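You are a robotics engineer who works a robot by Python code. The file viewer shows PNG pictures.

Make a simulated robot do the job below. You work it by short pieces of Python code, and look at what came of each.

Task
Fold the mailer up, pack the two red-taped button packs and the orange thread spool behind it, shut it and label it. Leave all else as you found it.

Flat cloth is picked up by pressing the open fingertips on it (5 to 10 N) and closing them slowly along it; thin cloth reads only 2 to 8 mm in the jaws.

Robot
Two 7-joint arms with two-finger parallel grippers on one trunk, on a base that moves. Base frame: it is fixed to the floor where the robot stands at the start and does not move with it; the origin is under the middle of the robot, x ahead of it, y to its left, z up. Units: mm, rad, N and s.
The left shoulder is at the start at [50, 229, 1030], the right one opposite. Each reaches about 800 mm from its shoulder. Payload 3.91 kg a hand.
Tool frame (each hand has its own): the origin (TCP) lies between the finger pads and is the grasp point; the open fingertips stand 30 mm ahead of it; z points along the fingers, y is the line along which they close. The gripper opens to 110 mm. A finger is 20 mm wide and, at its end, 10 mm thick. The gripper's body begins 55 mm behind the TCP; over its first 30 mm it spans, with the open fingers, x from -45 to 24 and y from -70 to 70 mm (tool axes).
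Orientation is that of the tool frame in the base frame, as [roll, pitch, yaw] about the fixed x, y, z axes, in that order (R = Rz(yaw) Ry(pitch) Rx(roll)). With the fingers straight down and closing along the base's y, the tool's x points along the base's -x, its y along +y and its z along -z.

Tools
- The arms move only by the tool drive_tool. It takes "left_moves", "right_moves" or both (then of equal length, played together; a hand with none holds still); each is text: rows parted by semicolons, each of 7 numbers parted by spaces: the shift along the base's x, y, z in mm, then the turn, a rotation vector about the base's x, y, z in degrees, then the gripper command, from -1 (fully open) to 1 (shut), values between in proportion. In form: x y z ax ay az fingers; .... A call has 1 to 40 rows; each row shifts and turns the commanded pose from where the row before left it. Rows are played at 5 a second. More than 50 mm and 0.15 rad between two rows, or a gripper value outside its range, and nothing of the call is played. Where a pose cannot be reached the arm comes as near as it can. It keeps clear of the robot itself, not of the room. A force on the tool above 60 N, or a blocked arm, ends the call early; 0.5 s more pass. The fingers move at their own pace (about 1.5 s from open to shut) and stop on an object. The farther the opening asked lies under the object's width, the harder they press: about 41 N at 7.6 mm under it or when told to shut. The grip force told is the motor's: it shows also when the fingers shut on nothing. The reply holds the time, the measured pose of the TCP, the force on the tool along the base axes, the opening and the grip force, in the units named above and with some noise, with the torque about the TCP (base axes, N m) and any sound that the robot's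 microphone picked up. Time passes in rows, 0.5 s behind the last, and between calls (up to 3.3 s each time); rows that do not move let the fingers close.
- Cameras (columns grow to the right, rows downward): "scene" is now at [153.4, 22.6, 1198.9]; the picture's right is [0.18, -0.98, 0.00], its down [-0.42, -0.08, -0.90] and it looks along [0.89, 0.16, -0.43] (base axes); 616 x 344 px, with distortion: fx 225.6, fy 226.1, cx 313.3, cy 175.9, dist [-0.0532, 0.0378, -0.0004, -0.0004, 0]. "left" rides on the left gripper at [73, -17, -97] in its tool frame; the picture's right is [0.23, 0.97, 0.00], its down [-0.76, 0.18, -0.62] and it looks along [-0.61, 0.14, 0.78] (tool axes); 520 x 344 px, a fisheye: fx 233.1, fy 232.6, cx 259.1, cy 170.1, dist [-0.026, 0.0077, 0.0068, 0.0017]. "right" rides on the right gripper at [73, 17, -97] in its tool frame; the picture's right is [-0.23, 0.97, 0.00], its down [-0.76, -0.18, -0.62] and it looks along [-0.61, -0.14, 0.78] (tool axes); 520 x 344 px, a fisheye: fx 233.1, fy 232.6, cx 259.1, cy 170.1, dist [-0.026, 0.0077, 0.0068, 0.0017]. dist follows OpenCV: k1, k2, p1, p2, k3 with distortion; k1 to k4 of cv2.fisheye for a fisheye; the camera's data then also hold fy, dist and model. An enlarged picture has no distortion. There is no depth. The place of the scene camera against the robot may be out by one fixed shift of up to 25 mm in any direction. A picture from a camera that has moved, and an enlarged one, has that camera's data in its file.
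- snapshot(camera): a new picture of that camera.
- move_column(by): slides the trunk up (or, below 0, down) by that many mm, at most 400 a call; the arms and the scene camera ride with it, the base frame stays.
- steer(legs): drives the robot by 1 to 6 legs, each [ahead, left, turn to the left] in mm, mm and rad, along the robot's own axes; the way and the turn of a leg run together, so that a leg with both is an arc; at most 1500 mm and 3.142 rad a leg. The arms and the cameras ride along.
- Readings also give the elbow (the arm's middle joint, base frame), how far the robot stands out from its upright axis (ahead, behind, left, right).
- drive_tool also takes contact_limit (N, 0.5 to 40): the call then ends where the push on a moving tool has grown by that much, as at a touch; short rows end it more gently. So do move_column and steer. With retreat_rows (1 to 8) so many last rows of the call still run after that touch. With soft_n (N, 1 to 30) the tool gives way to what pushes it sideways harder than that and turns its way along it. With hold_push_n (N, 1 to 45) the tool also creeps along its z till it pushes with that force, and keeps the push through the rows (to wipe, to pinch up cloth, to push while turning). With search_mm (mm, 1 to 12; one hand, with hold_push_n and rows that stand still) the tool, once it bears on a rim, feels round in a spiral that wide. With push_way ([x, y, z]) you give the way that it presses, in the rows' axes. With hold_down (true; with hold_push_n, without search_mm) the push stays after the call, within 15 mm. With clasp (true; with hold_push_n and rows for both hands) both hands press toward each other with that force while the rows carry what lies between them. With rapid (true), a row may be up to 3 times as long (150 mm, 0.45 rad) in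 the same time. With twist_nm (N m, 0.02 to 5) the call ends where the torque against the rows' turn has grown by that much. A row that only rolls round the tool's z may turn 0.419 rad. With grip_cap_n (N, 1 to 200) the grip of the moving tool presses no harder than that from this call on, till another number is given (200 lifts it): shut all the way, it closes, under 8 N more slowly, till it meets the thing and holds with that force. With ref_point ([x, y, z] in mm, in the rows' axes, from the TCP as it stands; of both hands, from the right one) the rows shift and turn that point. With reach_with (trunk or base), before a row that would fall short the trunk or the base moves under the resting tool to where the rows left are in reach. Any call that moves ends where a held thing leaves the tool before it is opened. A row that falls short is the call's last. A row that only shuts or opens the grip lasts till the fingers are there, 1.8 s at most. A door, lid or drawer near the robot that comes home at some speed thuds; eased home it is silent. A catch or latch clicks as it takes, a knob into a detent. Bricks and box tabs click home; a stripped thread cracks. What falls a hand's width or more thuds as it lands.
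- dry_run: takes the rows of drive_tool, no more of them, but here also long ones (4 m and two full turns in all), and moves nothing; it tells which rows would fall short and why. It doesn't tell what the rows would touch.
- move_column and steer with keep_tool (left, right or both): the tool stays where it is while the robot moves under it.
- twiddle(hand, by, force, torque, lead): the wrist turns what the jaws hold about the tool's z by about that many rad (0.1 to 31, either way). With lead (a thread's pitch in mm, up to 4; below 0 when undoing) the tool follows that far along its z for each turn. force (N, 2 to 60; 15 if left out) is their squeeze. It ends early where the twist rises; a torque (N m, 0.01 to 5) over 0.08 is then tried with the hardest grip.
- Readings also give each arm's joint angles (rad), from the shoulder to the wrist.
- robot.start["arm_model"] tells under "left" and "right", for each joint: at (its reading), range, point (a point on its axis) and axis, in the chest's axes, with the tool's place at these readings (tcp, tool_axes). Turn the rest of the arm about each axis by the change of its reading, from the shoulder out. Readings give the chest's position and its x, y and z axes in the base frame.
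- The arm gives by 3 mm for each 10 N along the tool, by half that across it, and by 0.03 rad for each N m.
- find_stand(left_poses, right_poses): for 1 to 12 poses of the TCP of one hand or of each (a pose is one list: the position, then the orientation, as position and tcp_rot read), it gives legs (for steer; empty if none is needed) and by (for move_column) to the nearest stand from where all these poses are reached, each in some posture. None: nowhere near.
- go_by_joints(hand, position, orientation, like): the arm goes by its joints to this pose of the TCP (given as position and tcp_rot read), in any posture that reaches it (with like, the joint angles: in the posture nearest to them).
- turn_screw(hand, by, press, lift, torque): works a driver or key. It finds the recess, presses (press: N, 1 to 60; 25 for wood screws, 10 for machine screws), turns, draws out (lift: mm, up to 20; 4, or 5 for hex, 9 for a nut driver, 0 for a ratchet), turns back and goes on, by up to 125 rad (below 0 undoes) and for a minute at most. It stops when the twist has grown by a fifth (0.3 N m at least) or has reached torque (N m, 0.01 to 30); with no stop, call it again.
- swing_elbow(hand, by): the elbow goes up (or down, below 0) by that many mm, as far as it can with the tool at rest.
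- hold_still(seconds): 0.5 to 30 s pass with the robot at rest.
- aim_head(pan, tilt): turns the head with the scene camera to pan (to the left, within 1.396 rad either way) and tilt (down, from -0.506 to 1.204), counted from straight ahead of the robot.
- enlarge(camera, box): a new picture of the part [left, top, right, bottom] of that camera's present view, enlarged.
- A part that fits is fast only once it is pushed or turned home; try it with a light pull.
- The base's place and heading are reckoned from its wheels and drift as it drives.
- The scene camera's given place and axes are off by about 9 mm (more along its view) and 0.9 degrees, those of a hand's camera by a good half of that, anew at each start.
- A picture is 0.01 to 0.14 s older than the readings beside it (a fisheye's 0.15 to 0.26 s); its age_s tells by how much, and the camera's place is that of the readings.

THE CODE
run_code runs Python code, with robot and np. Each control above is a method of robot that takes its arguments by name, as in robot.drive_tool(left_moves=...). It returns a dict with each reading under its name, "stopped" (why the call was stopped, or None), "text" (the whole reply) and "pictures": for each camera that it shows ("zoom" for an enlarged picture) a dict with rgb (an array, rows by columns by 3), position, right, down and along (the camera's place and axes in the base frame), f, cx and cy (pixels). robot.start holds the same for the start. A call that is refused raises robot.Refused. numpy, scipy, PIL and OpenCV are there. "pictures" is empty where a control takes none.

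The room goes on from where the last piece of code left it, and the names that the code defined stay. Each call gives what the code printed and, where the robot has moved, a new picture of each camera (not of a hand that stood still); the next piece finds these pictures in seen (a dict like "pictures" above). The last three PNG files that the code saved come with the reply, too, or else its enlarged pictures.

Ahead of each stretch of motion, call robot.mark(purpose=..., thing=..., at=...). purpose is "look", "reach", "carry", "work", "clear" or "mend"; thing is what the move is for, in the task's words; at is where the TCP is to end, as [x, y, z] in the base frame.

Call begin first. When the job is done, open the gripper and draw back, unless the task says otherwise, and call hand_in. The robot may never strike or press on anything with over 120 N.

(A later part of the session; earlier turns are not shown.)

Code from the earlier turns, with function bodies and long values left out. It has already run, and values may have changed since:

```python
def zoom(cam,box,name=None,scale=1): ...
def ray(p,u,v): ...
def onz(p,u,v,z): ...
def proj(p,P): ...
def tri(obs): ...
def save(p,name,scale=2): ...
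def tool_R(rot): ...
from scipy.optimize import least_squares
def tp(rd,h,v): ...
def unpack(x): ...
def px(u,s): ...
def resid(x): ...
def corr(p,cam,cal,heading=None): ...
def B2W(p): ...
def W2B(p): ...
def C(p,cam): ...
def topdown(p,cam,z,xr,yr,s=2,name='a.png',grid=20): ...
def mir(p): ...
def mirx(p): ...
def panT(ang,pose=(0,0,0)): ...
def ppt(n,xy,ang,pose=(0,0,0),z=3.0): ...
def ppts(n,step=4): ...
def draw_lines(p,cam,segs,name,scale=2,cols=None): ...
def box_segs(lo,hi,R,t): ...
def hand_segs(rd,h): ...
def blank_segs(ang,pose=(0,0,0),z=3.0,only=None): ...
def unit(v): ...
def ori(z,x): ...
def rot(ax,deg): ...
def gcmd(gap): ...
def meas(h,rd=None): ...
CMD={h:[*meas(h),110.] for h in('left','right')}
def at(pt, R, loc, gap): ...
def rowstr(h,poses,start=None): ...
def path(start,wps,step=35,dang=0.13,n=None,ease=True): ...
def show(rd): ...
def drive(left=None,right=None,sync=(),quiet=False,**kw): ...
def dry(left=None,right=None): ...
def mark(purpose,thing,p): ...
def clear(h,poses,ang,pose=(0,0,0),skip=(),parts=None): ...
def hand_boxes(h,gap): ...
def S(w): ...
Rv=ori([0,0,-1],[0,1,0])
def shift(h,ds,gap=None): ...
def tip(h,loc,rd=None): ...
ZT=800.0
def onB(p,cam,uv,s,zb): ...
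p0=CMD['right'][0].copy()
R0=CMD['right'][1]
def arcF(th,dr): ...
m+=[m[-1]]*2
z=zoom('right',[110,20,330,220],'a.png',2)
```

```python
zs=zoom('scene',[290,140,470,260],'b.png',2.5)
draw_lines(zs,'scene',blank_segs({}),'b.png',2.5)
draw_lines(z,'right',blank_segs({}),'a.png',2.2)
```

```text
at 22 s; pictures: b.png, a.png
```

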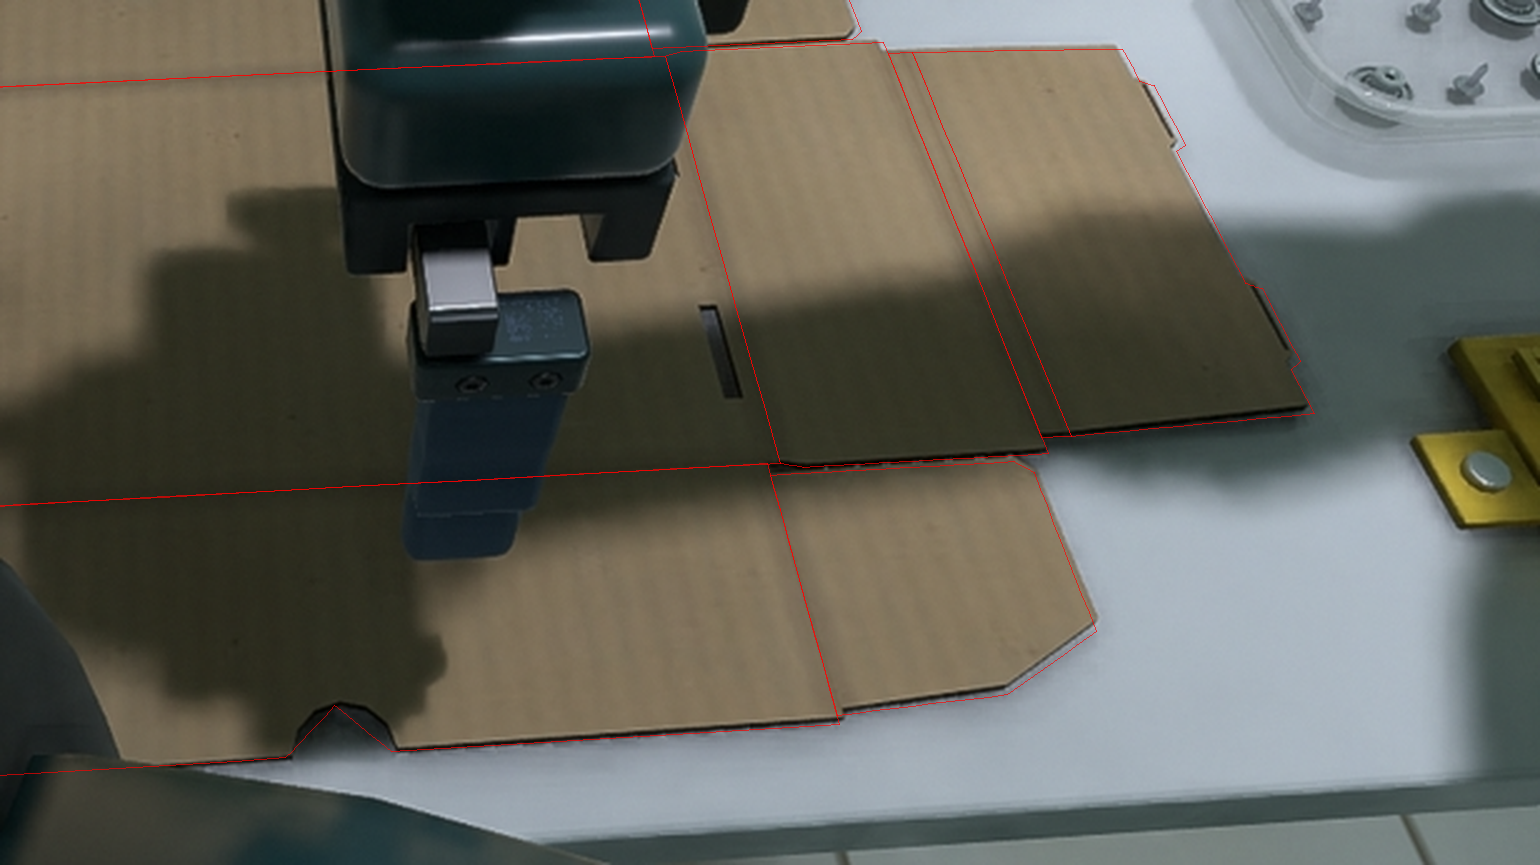

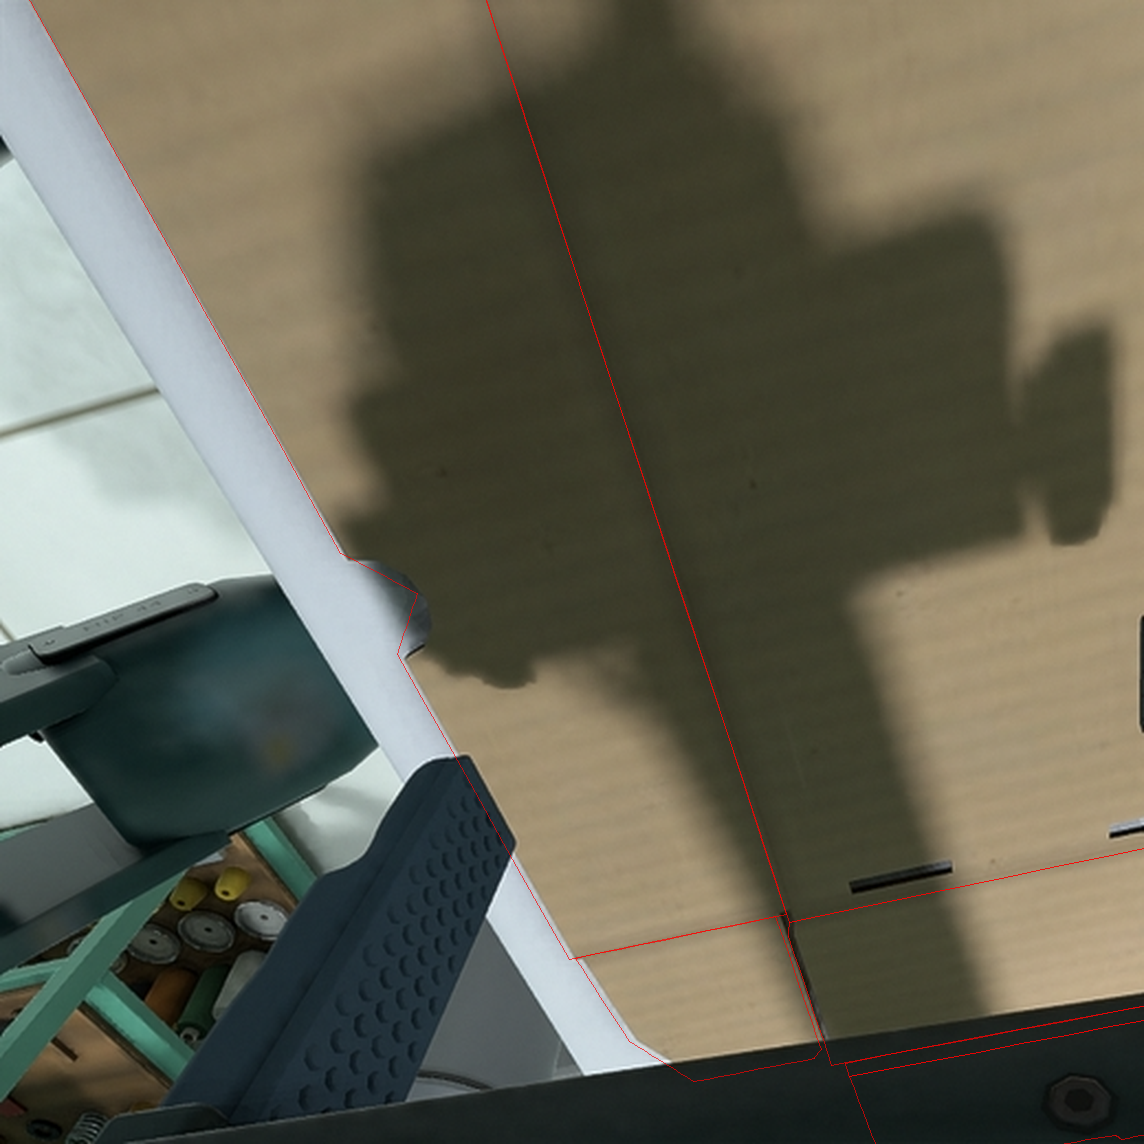

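```python
mark('carry','mailer',CMD['left'][0]+[-32,0,0])
r=drive(left=shift('left',[[-3,0,0],[-7,0,0],[-8,0,0],[-7,0,0],[-5,0,0],[-2,0,0],[0,0,0]]),hold_push_n=14,push_way=[0,0,-1],hold_down=True)
zs=zoom('scene',[130,70,480,300],'a.png',2.5)
draw_lines(zs,'scene',blank_segs({},(-31,0,0.4)),'a.png',2.5)
```

```text
t=23.4 stopped=None
left p=[-33.5 113.2  25.4] err=[ 3.7 -0.2 -2.1] aerr=[-0.3 -0.7  0.5] gap=0.0 gf=30.9 F=[ 6.  -0.9 15.5] T=[-0.32 -0.15  0.12] q=[-1.1   2.24  0.67  2.26  2.64 -0.25  0.21]
right p=[-45.7 -22.7  86.6] err=[1.6 0.8 0.1] aerr=[-0.1 -0.1  0. ] gap=110.0 gf=0.1 F=[-0.2  0.7  0.4] T=[ 0.05  0.02 -0.02] q=[ 1.79  0.48 -1.61  2.17 -1.43  1.52  0.11]
left joints allow a turn about the tool's z of: [3.316, -2.967]
stops so far: 1
chest z 1028.4
at 23 s; pictures: scene, left, a.png
```

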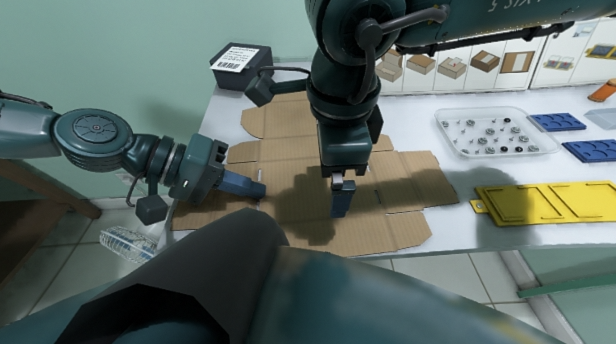

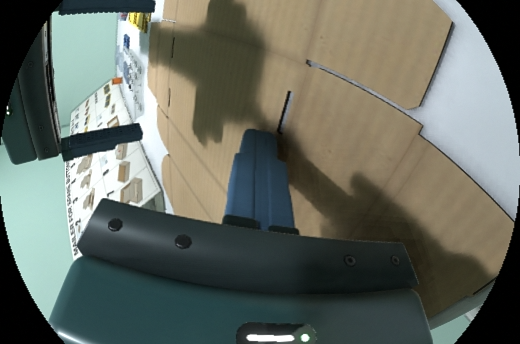

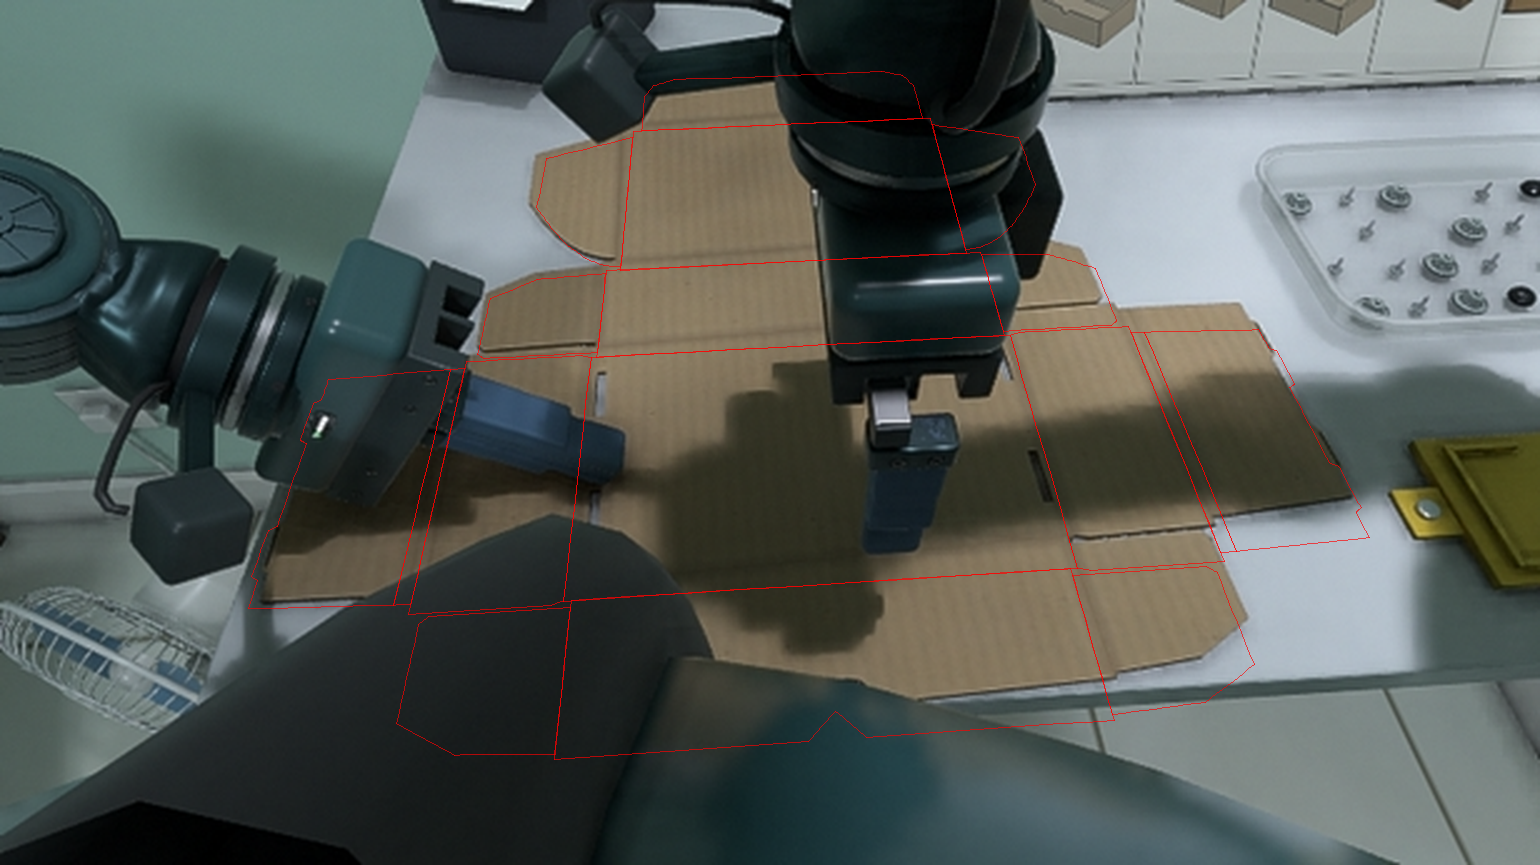

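```python
FEAT=dict(fwL=('F',(-128.5,105)),fwR=('F',(-128.5,-105)),nL=('F',(-128.5,11)),nR=('F',(-128.5,-11)),
 sLF=('base',(-35,101.4)),sLB=('base',(35,101.4)),sRF=('base',(-35,-101.4)),sRB=('base',(35,-101.4)),
 bwL=('B',(128.5,105)),bwR=('B',(128.5,-105)),lidL=('lid',(257,97)),lidR=('lid',(257,-97)))
for s,n in((1,'L'),(-1,'R')):
    FEAT.update({'eF'+n+'1':('eF'+n,(-111.5,166*s)),'eF'+n+'2':('eF'+n,(-124.3,142*s)),'eF'+n+'0':('eF'+n,(-70,165*s)),'eB'+n+'1':('eB'+n,(111.5,166*s)),'eB'+n+'2':('eB'+n,(124.3,142*s)),'eB'+n+'0':('eB'+n,(70,165*s)),
     'i'+n+'f':('i'+n,(-60.5,237.7*s)),'i'+n+'b':('i'+n,(60.5,237.7*s)),'o'+n+'f':('o'+n,(-67.4,171*s)),'o'+n+'b':('o'+n,(67.4,171*s)),'d'+n+'1':('d'+n,(185,150*s)),'d'+n+'2':('d'+n,(232,150*s)),
     'cF'+n:('base',(-66,107*s)),'cB'+n:('base',(66,107*s))})
ANG={};POSE=np.zeros(3)
def fit(views,free=(),fitpose=True,ang0=None,zf=3.0,apply=True):
    global POSE
    a0=dict(ANG); a0.update(ang0 or {})
    def un(x):
        a=dict(a0); a.update(dict(zip(free,x[3:]))); return a,(x[:3] if fitpose else POSE)
    def res(x):
        a,po=un(x);T=panT(a,po);o=[]
        for p,cam,s,d in views:
            q=C(p,cam)
            for k,uv in d.items():
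                n,xy=FEAT[k] if isinstance(k,str) else (k[0],k[1:3])
                zz=k[3] if (not isinstance(k,str) and len(k)>3) else zf
                X=B2W(T[n][0]@np.array([*xy,zz])+T[n][1])
                o.append((proj(q,X)[0]-px(uv,s))*((X-q['position'])@q['along'])/q['f'])
        return np.r_[np.concatenate(o),(x[:3]-POSE)*0.01,(x[3:]-[a0.get(k,0) for k in free])*0.002]
    so=least_squares(res,np.r_[POSE,[a0.get(k,0) for k in free]])
    a,po=un(so.x)
    ks=[k for v in views for k in v[3]]
    print('pose',np.round(po,2),{k:round(float(a[k]),1) for k in free},'res',{str(k):round(float(np.hypot(*so.fun[2*i:2*i+2])),1) for i,k in enumerate(ks)})
    if apply: ANG.update(a);POSE=np.array(po)
    return a,po
fit([(zs,'scene',2.5,dict(iRf=(1351,494),iRb=(1241,303),oRf=(1215,524),fwR=(1116,676),eFR1=(1248,617),eFR2=(1203,656),dL1=(529,202),dL2=(536,154),iLf=(261,601),sRF=(1041,475)))])
draw_lines(zs,'scene',blank_segs(ANG,POSE),'a.png',2.5)
print(ppt('F',(-128.5,105),ANG,POSE),ppt('F',(-128.5,0),ANG,POSE),ppt('F',(-128.5,-105),ANG,POSE))
print([onB(zs,'scene',uv,2.5,0).round(1) for uv in((1000,702),(1400,676),(230,650))])
print(W2B([212.3,222.3,800]))
```

```text
pose [-18.73  -0.83   2.52] {} res {'iRf': 1.3, 'iRb': 1.2, 'oRf': 0.8, 'fwR': 0.2, 'eFR1': 0.9, 'eFR2': 0.2, 'dL1': 0.6, 'dL2': 0.8, 'iLf': 0.9, 'sRF': 0.2}
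[-151.72943426   98.41349143    3.        ] [-147.11029447   -6.48485721    3.        ] [-142.49115467 -111.38320585    3.        ]
[array([-148.6,  -64.9,    0. ]), array([-148.2, -223.9,    0. ]), array([-109.2,  240.6,    0. ])]
[-369.90440821   31.11009653    0.        ]
at 23 s; pictures: a.png
```

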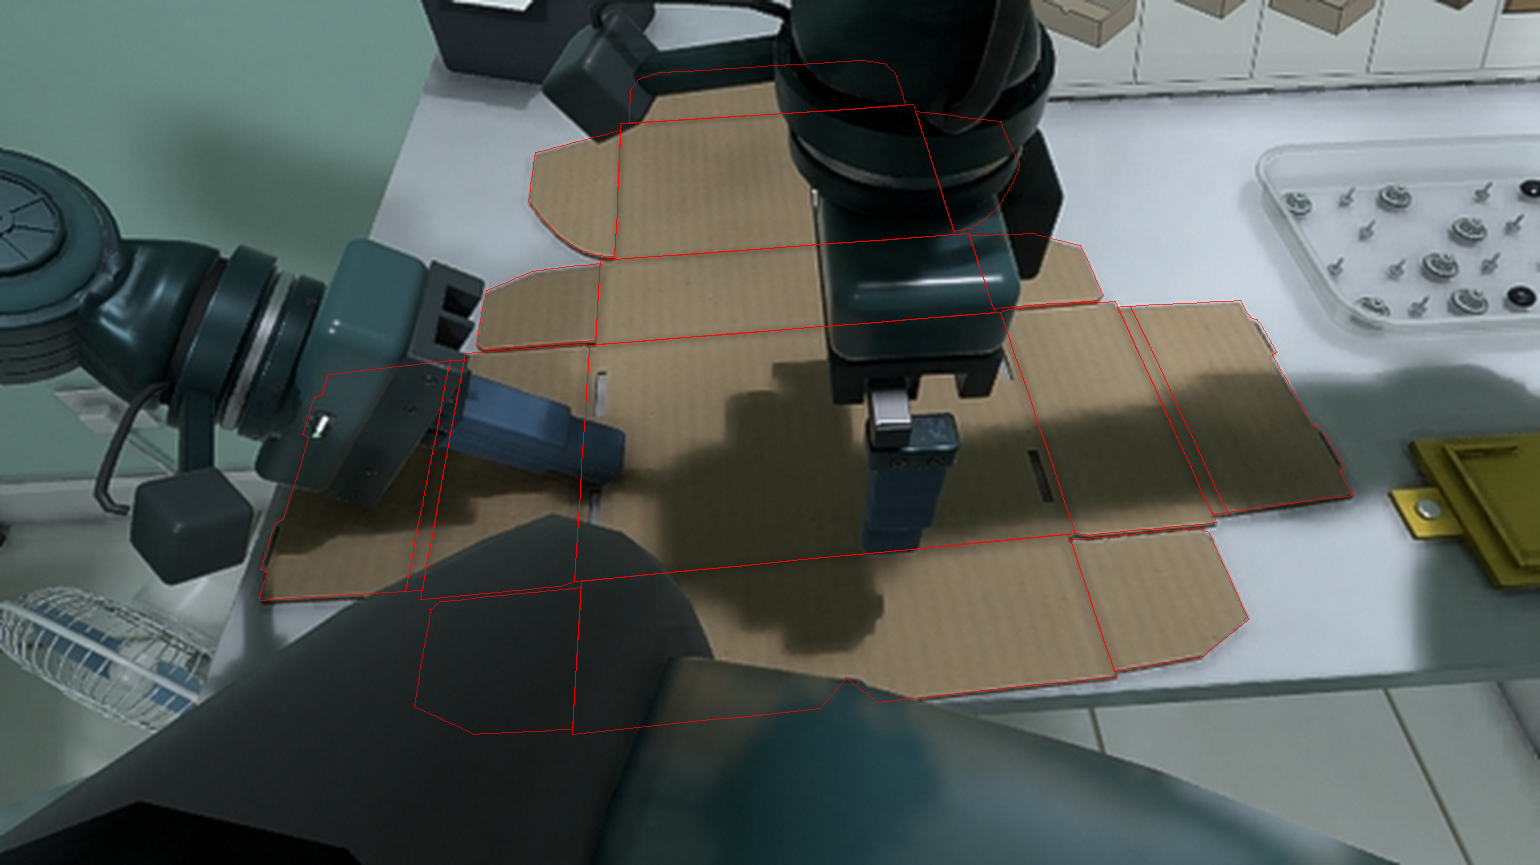

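```python
p,R,g=CMD['left']; t0=p+R@[0,10,30]
m=[at(t0+[-20*f,0,0],rot([0,0,1],-4*f)@R,[0,10,30],0) for f in(.12,.4,.7,.92,1,1)]
mark('carry','mailer',m[-1][0])
r=drive(left=m,hold_push_n=14,push_way=[0,0,-1],hold_down=True)
zs=zoom('scene',[130,70,480,300],'a.png',2.5)
draw_lines(zs,'scene',blank_segs({},(-34,0,2.5)),'a.png',2.5)
```

```text
t=24.9 stopped=None
left p=[-51.2 114.7  27.2] err=[1.1 1.5 1.8] aerr=[ 0.1 -0.1 -0. ] gap=0.0 gf=31.3 F=[ 4.9 -0.9 12.1] T=[-0.24 -0.11  0.08] q=[-1.1   2.22  0.67  2.29  2.62 -0.29  0.19]
right p=[-45.6 -22.6  86.5] err=[1.7 0.8 0. ] aerr=[-0.1 -0.1  0. ] gap=110.0 gf=0.0 F=[-0.1  0.3  0.9] T=[-0.03  0.02  0.  ] q=[ 1.79  0.48 -1.61  2.17 -1.43  1.52  0.11]
left joints allow a turn about the tool's z of: [3.316, -2.967]
stops so far: 1
chest z 1028.3
at 25 s; pictures: scene, left, a.png
```

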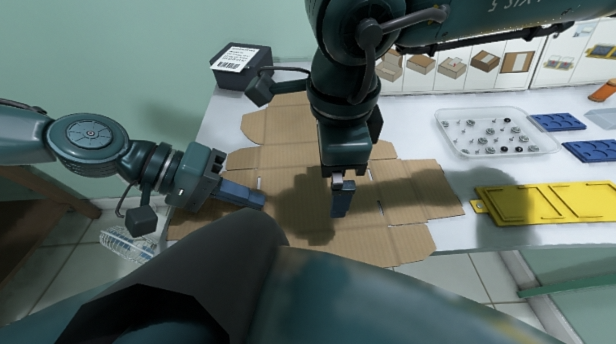

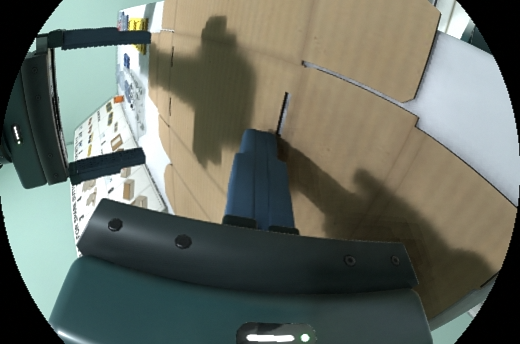

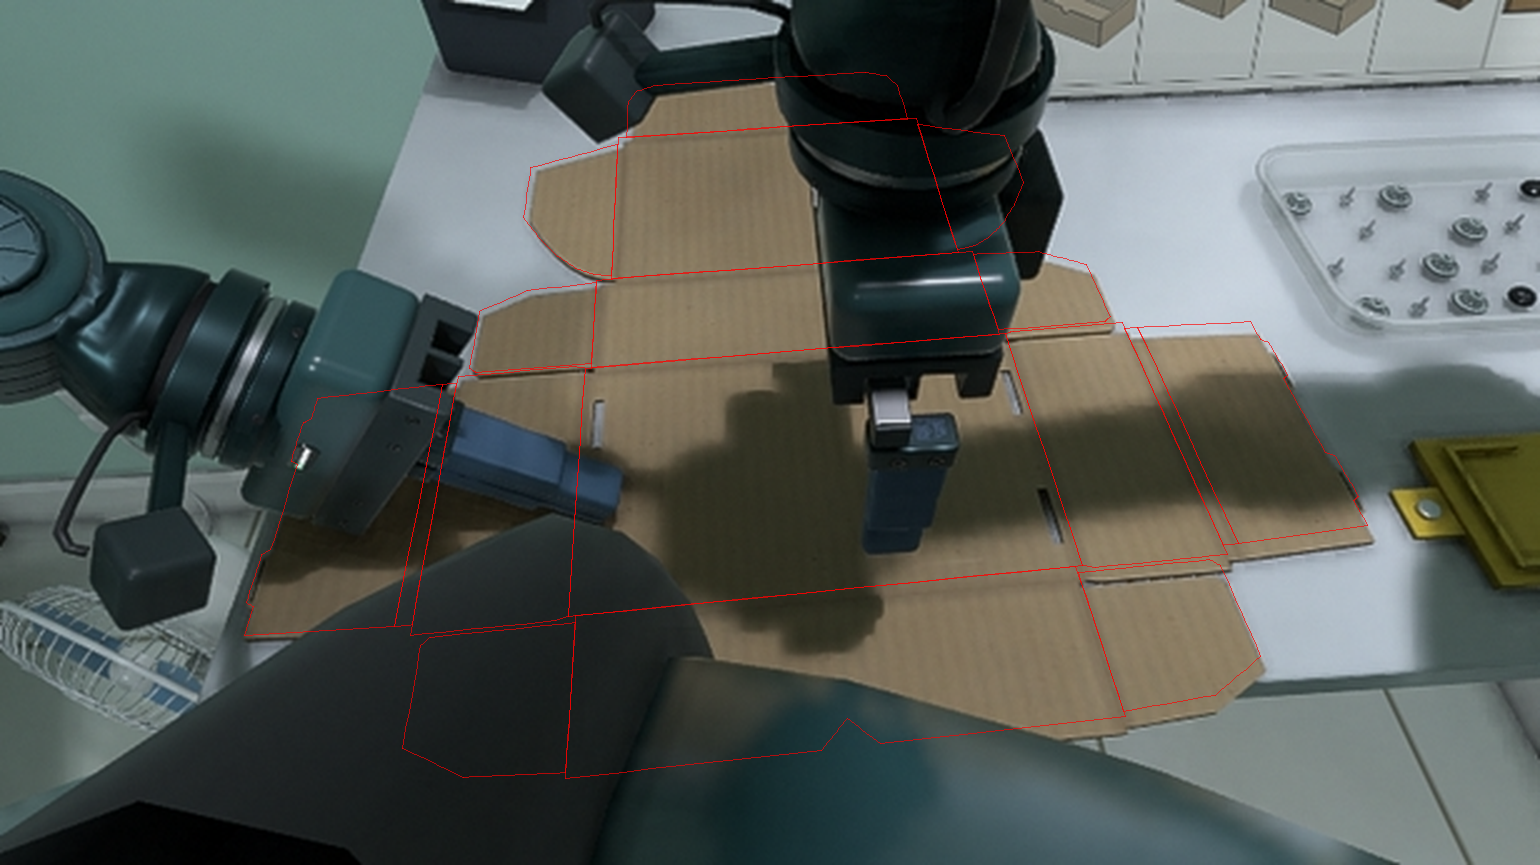

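```python
fit([(zs,'scene',2.5,dict(iRf=(1372,541),iRb=(1259,334),oRf=(1231,567),fwR=(1126,732),eFR1=(1265,670),eFR2=(1219,711),dL1=(530,219),dL2=(536,170),iLf=(245,637),sRF=(1051,515),sRB=(1013,393),sLB=(598,425)))])
def LR(): return rot([0,0,1],POSE[2])
def LP(p): return LR()@np.array(p,float)+[POSE[0],POSE[1],0]
def Linv(p): return LR().T@(np.array(p,float)-[POSE[0],POSE[1],0])
def atL(pt,R,loc,gap): return at(LP(pt),LR()@R,loc,gap)
print('holder local',Linv(tip('left',[0,10,30])))
Rf=rot([0,1,0],-15)@Rv; NF=[0,-54.5,30]; yF=-26
def tipF(th):
    t=np.radians(th); d=np.array([-np.cos(t),0,np.sin(t)]); nrm=np.array([-np.sin(t),0,-np.cos(t)]); H=np.array([-66,yF,1.5])
    if th<=75: return H+62.5*d+1.5*nrm+17*np.array([np.sin(np.radians(15)),0,-np.cos(np.radians(15))])
    return H+45.5*d+1.5*nrm
m1=path(CMD['right'],[atL([-128,yF,26],rot([0,1,0],-10)@Rv,NF,110),atL([-133,yF,4],Rf,NF,110),atL([-127.5,yF,-16],Rf,NF,110)],step=16)
m2=[atL(tipF(t),Rf,NF,110) for t in(1,7,16,27,39,51,63,75,87,98,107,112,114,114,114,114)]
dry(right=m1+m2)
print(len(m1),clear('right',m1,ANG,POSE))
for t in (60,90,114): print(t,clear('left',[CMD['left']],{'F':t},POSE,skip=('base',)))
```

```text
pose [-38.12  -0.6    1.7 ] {} res {'iRf': 1.7, 'iRb': 1.0, 'oRf': 0.9, 'fwR': 0.4, 'eFR1': 1.1, 'eFR2': 0.3, 'dL1': 1.1, 'dL2': 0.5, 'iLf': 1.0, 'sRF': 0.3, 'sRB': 1.5, 'sLB': 2.0}
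holder local [-10.76537068  97.93359073   1.03036236]
right hand would fall short: row 7 (row 7: joint 4 at its end (1 is at the shoulder); short by 6.0 mm and 0.017 rad; another posture of the arm reaches the last pose; with reach_with the robot looks for a place from which the rows are in reach)
9 [(np.float64(2.6), ('f-', 'F'), 8), (np.float64(4.8), ('f-u', 'F'), 8)]
60 [(np.float64(3.6), ('f+', 'oL'), 0), (np.float64(7.3), ('f+u', 'oL'), 0)]
90 [(np.float64(3.6), ('f+', 'oL'), 0), (np.float64(7.3), ('f+u', 'oL'), 0)]
114 [(np.float64(3.6), ('f+', 'oL'), 0), (np.float64(7.3), ('f+u', 'oL'), 0)]
at 25 s; pictures: scene
```

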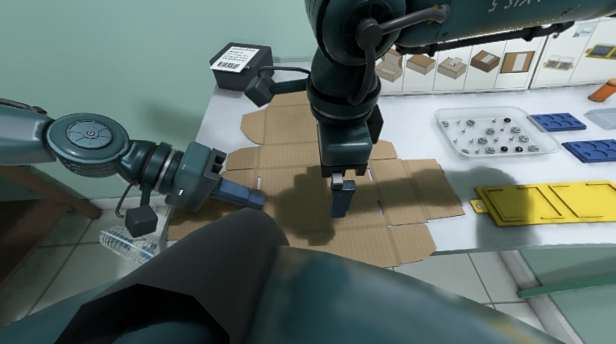

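```python
yF=25
m1=path(CMD['right'],[atL([-128,yF-6,26],rot([0,1,0],-10)@Rv,NF,110),atL([-133,yF,4],Rf,NF,110),atL([-127.5,yF,-16],Rf,NF,110)],step=18)
m2=[atL(tipF(t),Rf,NF,110) for t in(1,7,16,27,39,51,63,75,87,98,107,112,114,114,114,114)]
rd=dry(right=m1+m2)
print(len(m1),clear('right',m1,ANG,POSE))
```

```text
every row is in reach
9 [(np.float64(2.6), ('f-', 'F'), 8), (np.float64(4.8), ('f-u', 'F'), 8)]
at 25 s; pictures: scene
```

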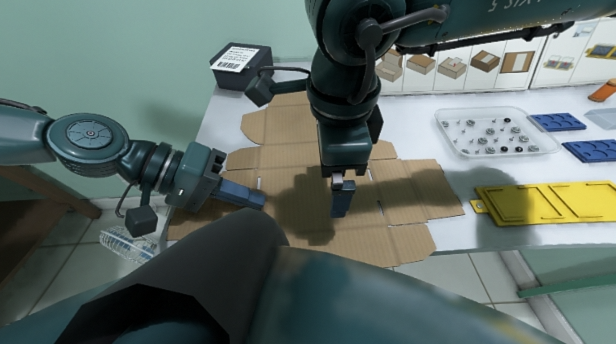

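```python
mark('work','mailer front wall',m2[-1][0])
m=m1+[atL(tipF(t),Rf,NF,110) for t in(1,7,16,27,37,42,42,42,42)]
r=drive(right=m)
z=zoom('right',[110,20,330,220],'a.png',2)
draw_lines(z,'right',blank_segs({'F':42},POSE),'a.png',2)
```

```text
t=28.6 stopped=None
left p=[-51.3 114.4  27. ] err=[-0.1 -0.3 -0.2] aerr=[-0.1  0.  -0.1] gap=0.0 gf=31.0 F=[ 6.1 -0.9 14. ] T=[-0.28 -0.11  0.13] q=[-1.1   2.22  0.68  2.29  2.62 -0.29  0.18]
right p=[-104.2   21.2   67.4] err=[-1.2 -1.3 -1.5] aerr=[0.3 0.3 0.3] gap=110.0 gf=0.3 F=[-5.2 -1.2 -2. ] T=[-0.    0.11  0.07] q=[ 1.84  0.22 -1.66  2.34 -1.63  1.48  0.51]
left_mean force: [4.72, 3.71, 14.08]
right_mean force: [-1.6, -4.92, -1.68]
right joints allow a turn about the tool's z of: [2.443, -3.491]
stops so far: 1
chest z 1028.7
at 29 s; pictures: scene, right, a.png
```

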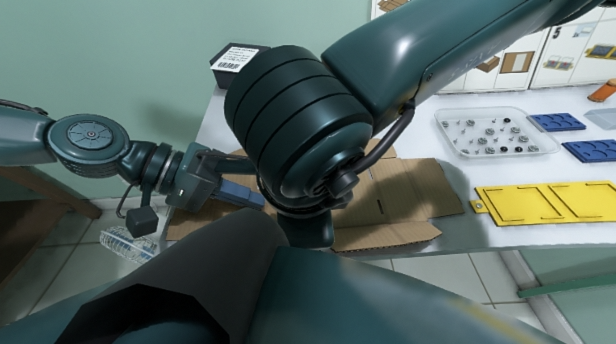

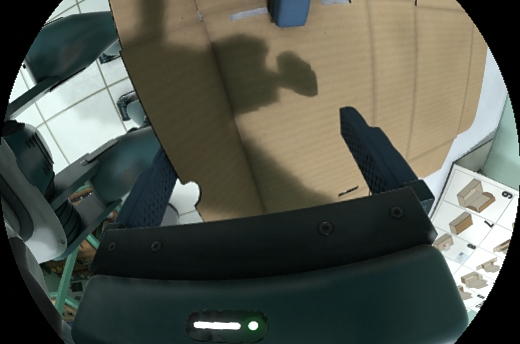

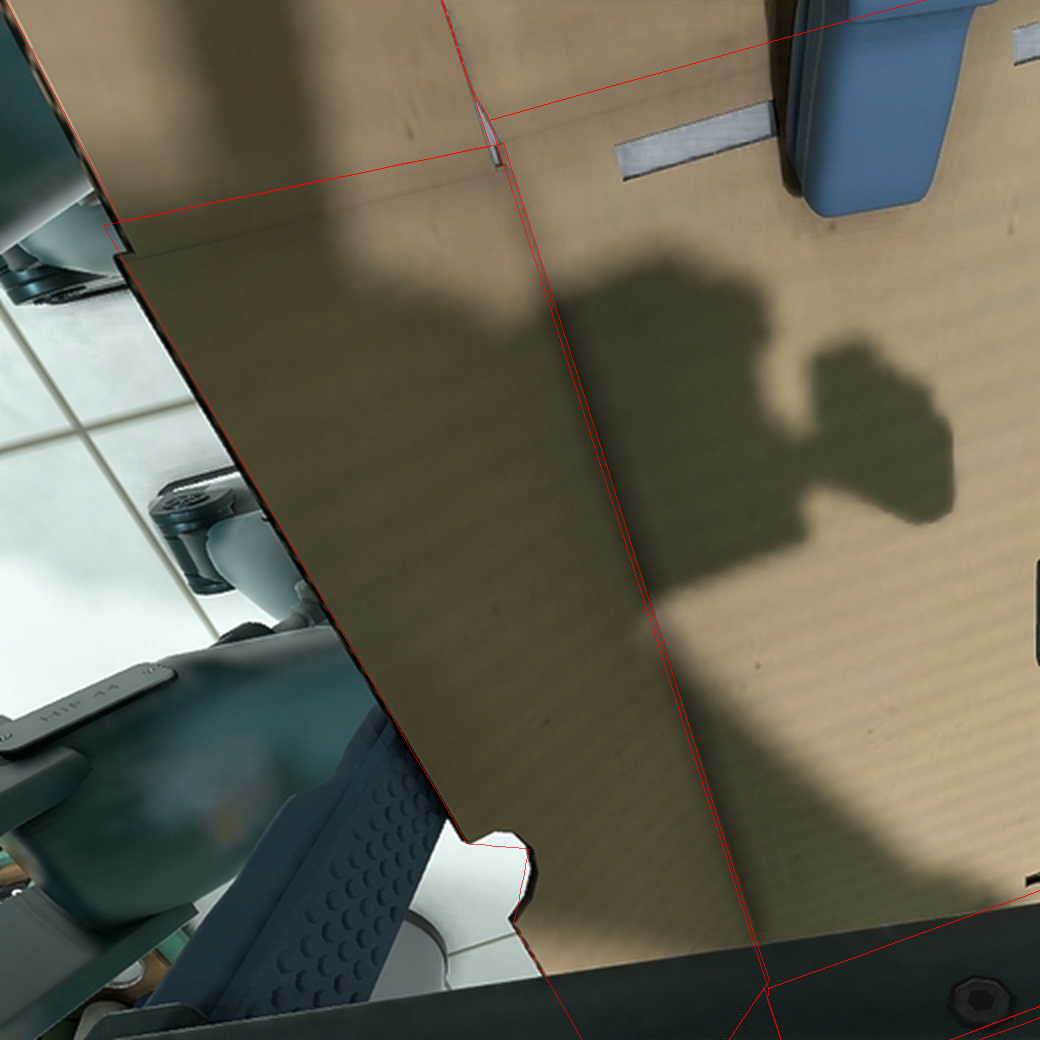

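```python
m=[atL(tipF(t),Rf,NF,110) for t in(48,59,71,83,95,105,112,115,115,115,115)]
r=drive(right=m)
z=zoom('right',[110,20,330,220],'a.png',2)
draw_lines(z,'right',blank_segs({'F':115},POSE),'a.png',2)
zs=zoom('scene',[330,130,480,290],'b.png',2.5)
draw_lines(zs,'scene',blank_segs({'F':115},POSE),'b.png',2.5)
```

```text
t=30.9 stopped=None
left p=[-51.4 114.5  27. ] err=[-0.2 -0.3 -0.2] aerr=[-0.1 -0.1 -0.1] gap=0.0 gf=30.8 F=[ 5.2 -1.6 14.2] T=[-0.29 -0.09  0.11] q=[-1.1   2.22  0.68  2.29  2.62 -0.29  0.18]
right p=[-42.6  24.3  85.9] err=[-0.5 -0.  -0.6] aerr=[0.4 0.5 0.1] gap=110.0 gf=0.0 F=[-2.8 -0.9  2.7] T=[-0.04  0.25  0.07] q=[ 1.85  0.3  -1.66  2.17 -1.6   1.48  0.26]
left_mean force: [4.59, 3.94, 14.59]
right_mean force: [-0.8, -3.54, 2.96]
right joints allow a turn about the tool's z of: [2.793, -3.142]
stops so far: 1
chest z 1028.8
at 31 s; pictures: scene, right, a.png, b.png
```

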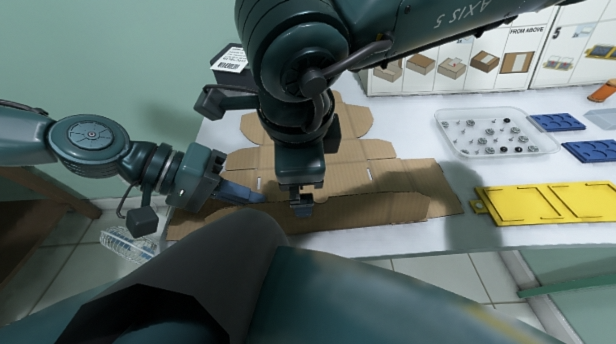

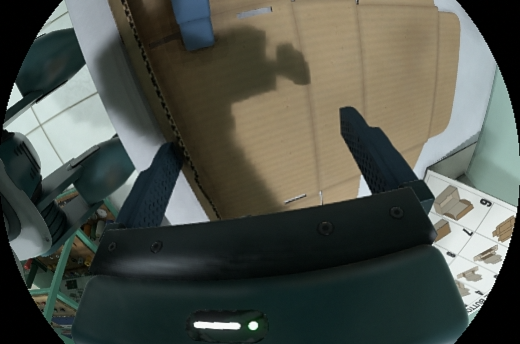

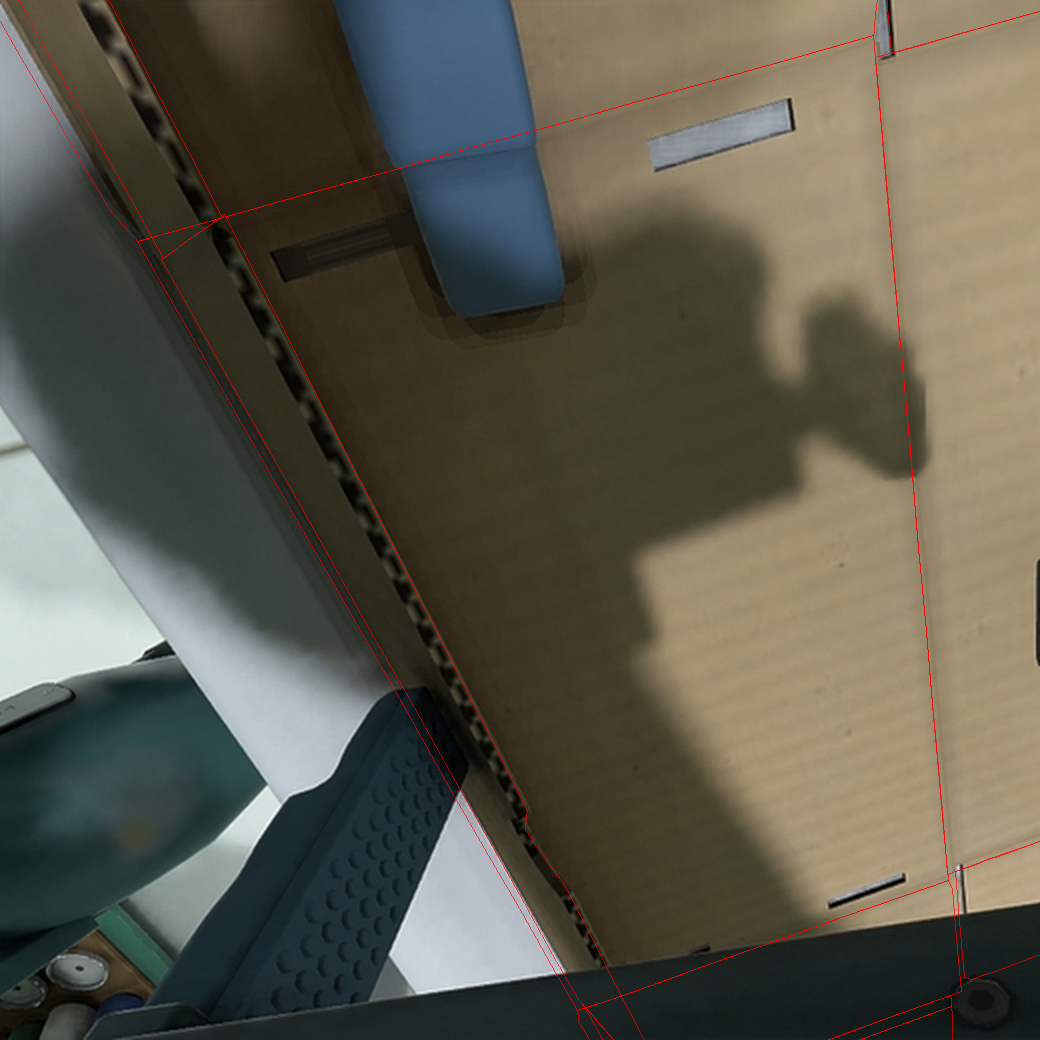

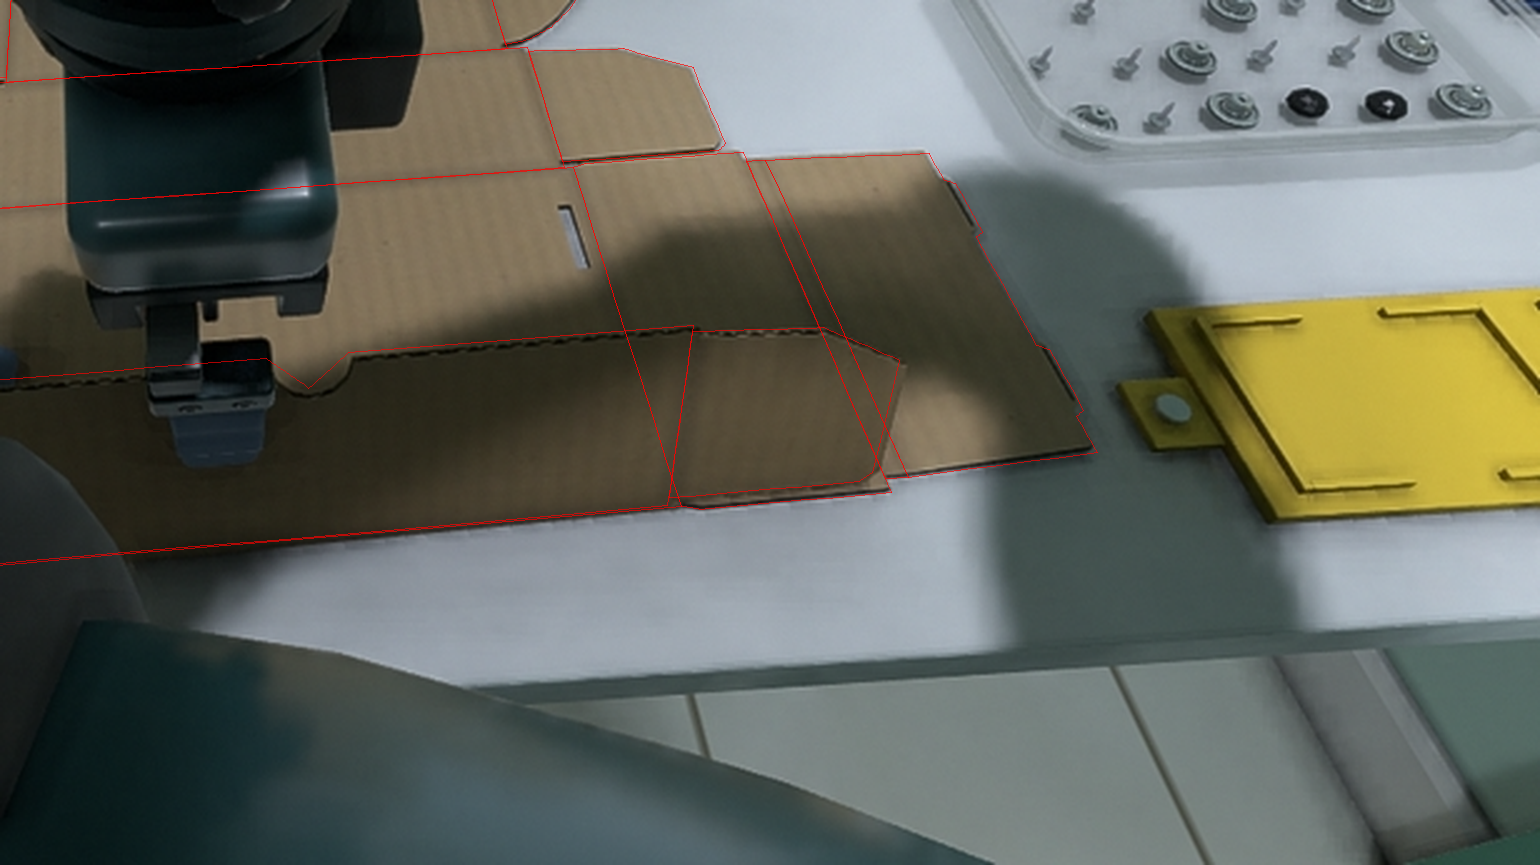

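```python
m=[atL(tipF(t),Rf,NF,110) for t in(111,101,89,78,72,70)]
mark('clear','mailer front wall',m[-1][0])
r=drive(right=m)
z=zoom('right',[110,20,330,220],'a.png',2)
draw_lines(z,'right',blank_segs({'F':90},POSE),'a.png',2)
zs=zoom('scene',[330,130,480,290],'b.png',2.5)
draw_lines(zs,'scene',blank_segs({'F':90},POSE),'b.png',2.5)
```

```text
t=32.4 stopped=None
left p=[-51.5 114.4  27. ] err=[-0.3 -0.3 -0.2] aerr=[-0.2 -0.1 -0.1] gap=0.0 gf=31.1 F=[ 5.  -1.4 15.2] T=[-0.29 -0.11  0.12] q=[-1.1   2.22  0.68  2.29  2.62 -0.29  0.18]
right p=[-77.5  22.1  85.8] err=[ 0.9 -1.1 -0.6] aerr=[ 0.3 -0.   0.1] gap=110.0 gf=0.1 F=[-1.  -0.3  0.2] T=[-0.01 -0.01  0.02] q=[ 1.86  0.27 -1.64  2.27 -1.59  1.49  0.4 ]
right joints allow a turn about the tool's z of: [2.618, -3.316]
stops so far: 1
chest z 1028.8
at 32 s; pictures: scene, right, a.png, b.png
```

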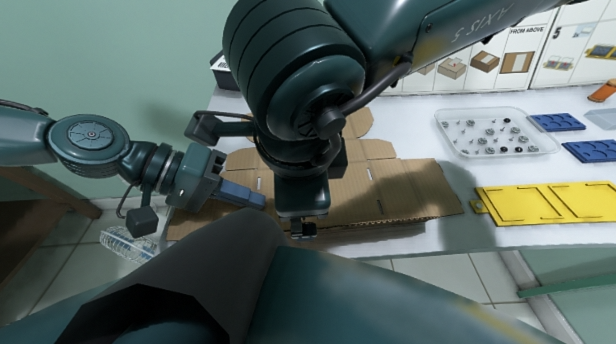

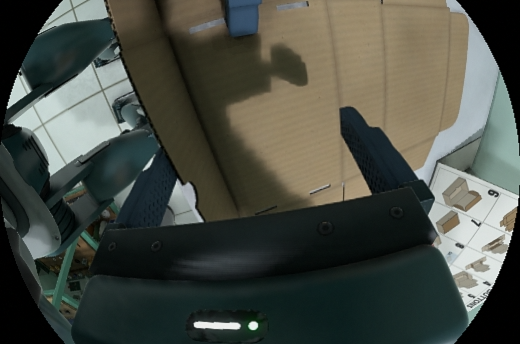

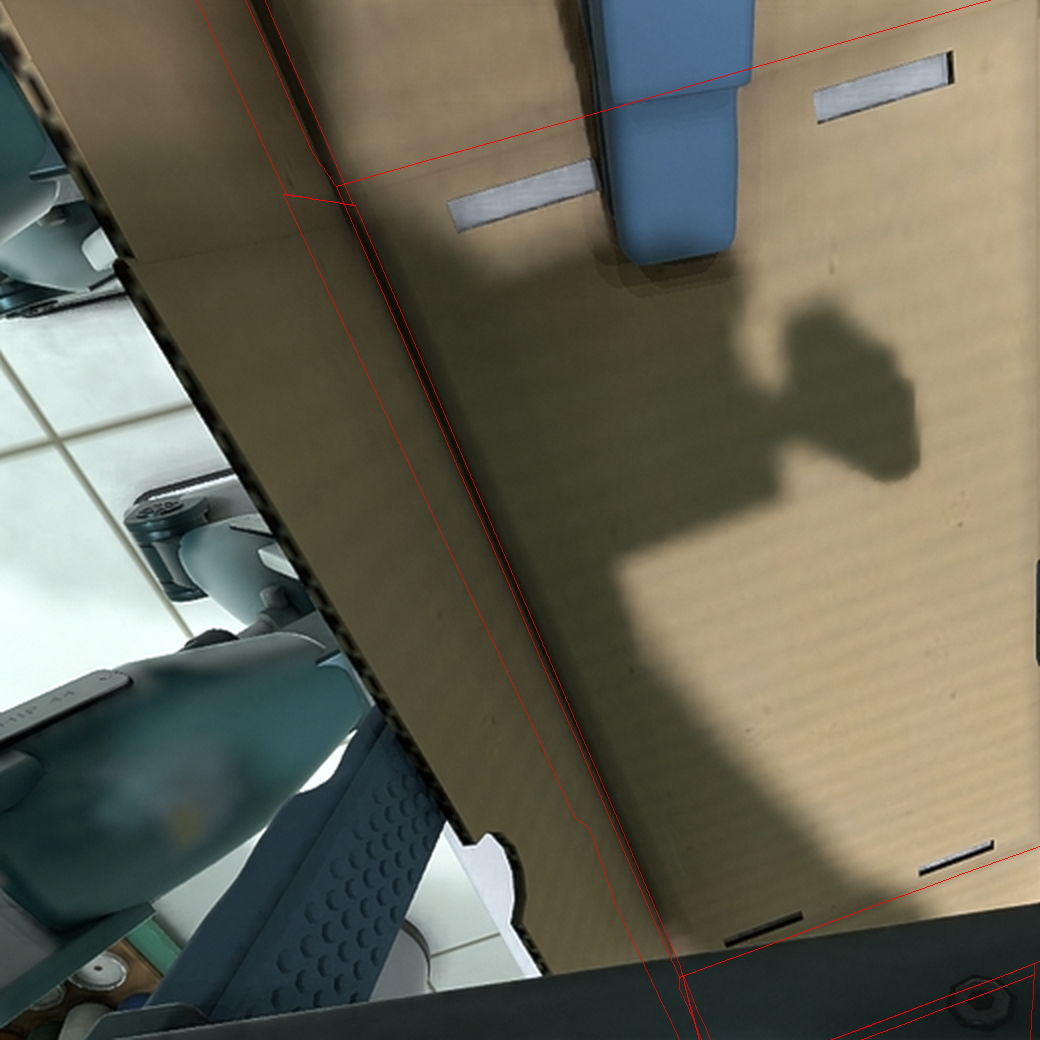

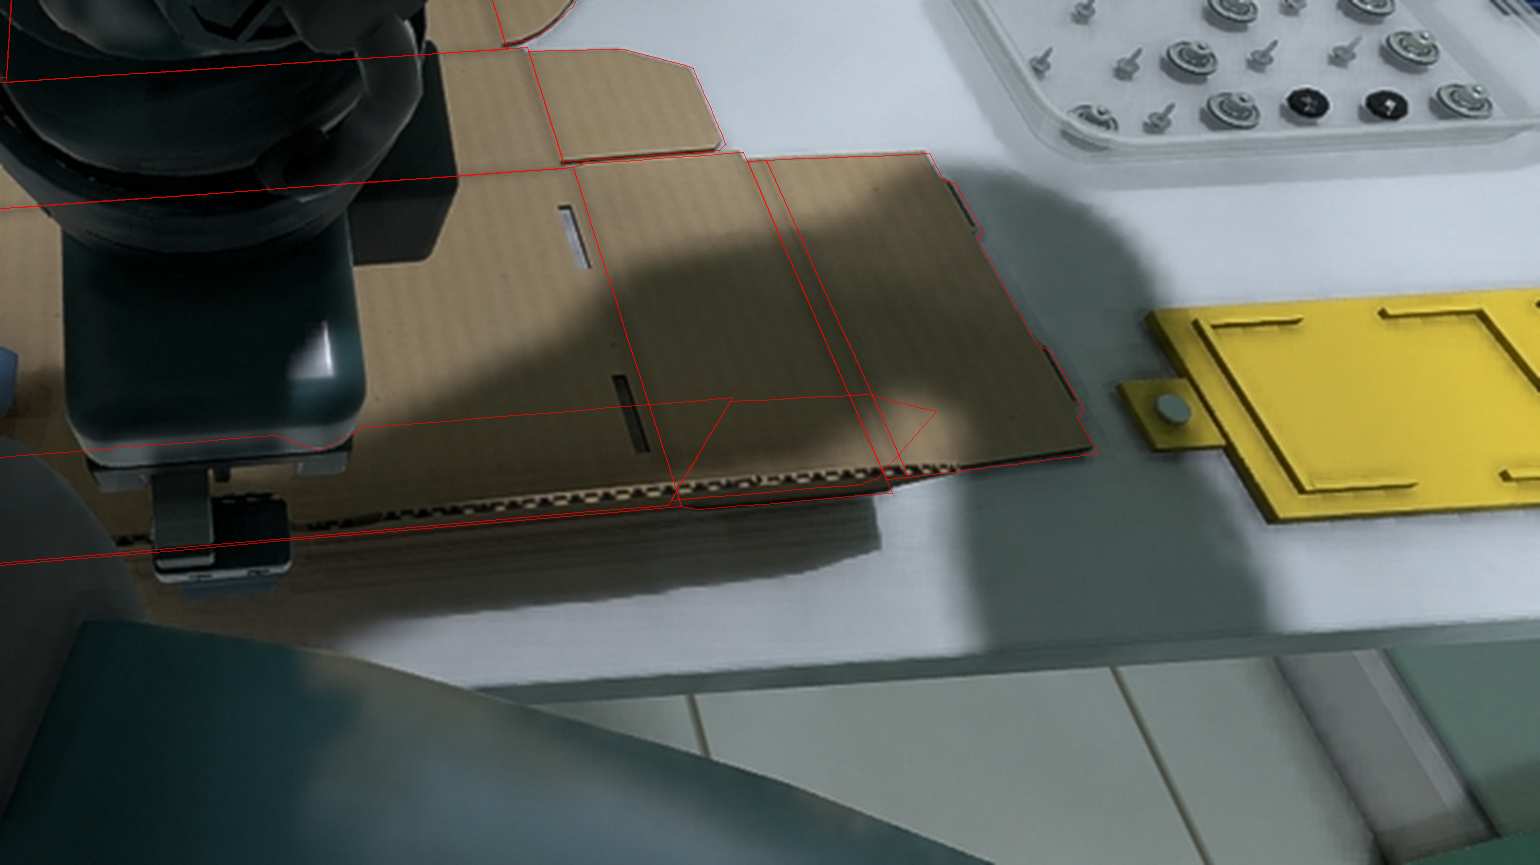

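```python
m=[atL(tipF(t),Rf,NF,110) for t in(66,57,48,42,42,42,42)]
r=drive(right=m)
z=zoom('right',[110,20,330,220],'a.png',2)
draw_lines(z,'right',blank_segs({'F':60},POSE),'a.png',2)
zs=zoom('scene',[330,130,480,290],'b.png',2.5)
draw_lines(zs,'scene',blank_segs({'F':60},POSE),'b.png',2.5)
```

```text
t=33.9 stopped=None
left p=[-51.5 114.4  27. ] err=[-0.3 -0.3 -0.2] aerr=[-0.2 -0.1 -0.1] gap=0.0 gf=30.9 F=[ 5.4 -1.4 15. ] T=[-0.28 -0.09  0.1 ] q=[-1.1   2.22  0.68  2.29  2.62 -0.29  0.18]
right p=[-102.2   24.3   67.7] err=[ 0.8  1.9 -1.2] aerr=[ 0.3 -0.   0.1] gap=110.0 gf=0.0 F=[ 0.   0.1 -1. ] T=[-0.01  0.03 -0.02] q=[ 1.84  0.22 -1.66  2.34 -1.64  1.48  0.51]
left_mean force: [3.96, 3.6, 14.77]
right_mean force: [-0.12, -0.4, 0.23]
right joints allow a turn about the tool's z of: [2.443, -3.491]
stops so far: 1
chest z 1028.8
at 34 s; pictures: scene, right, a.png, b.png
```

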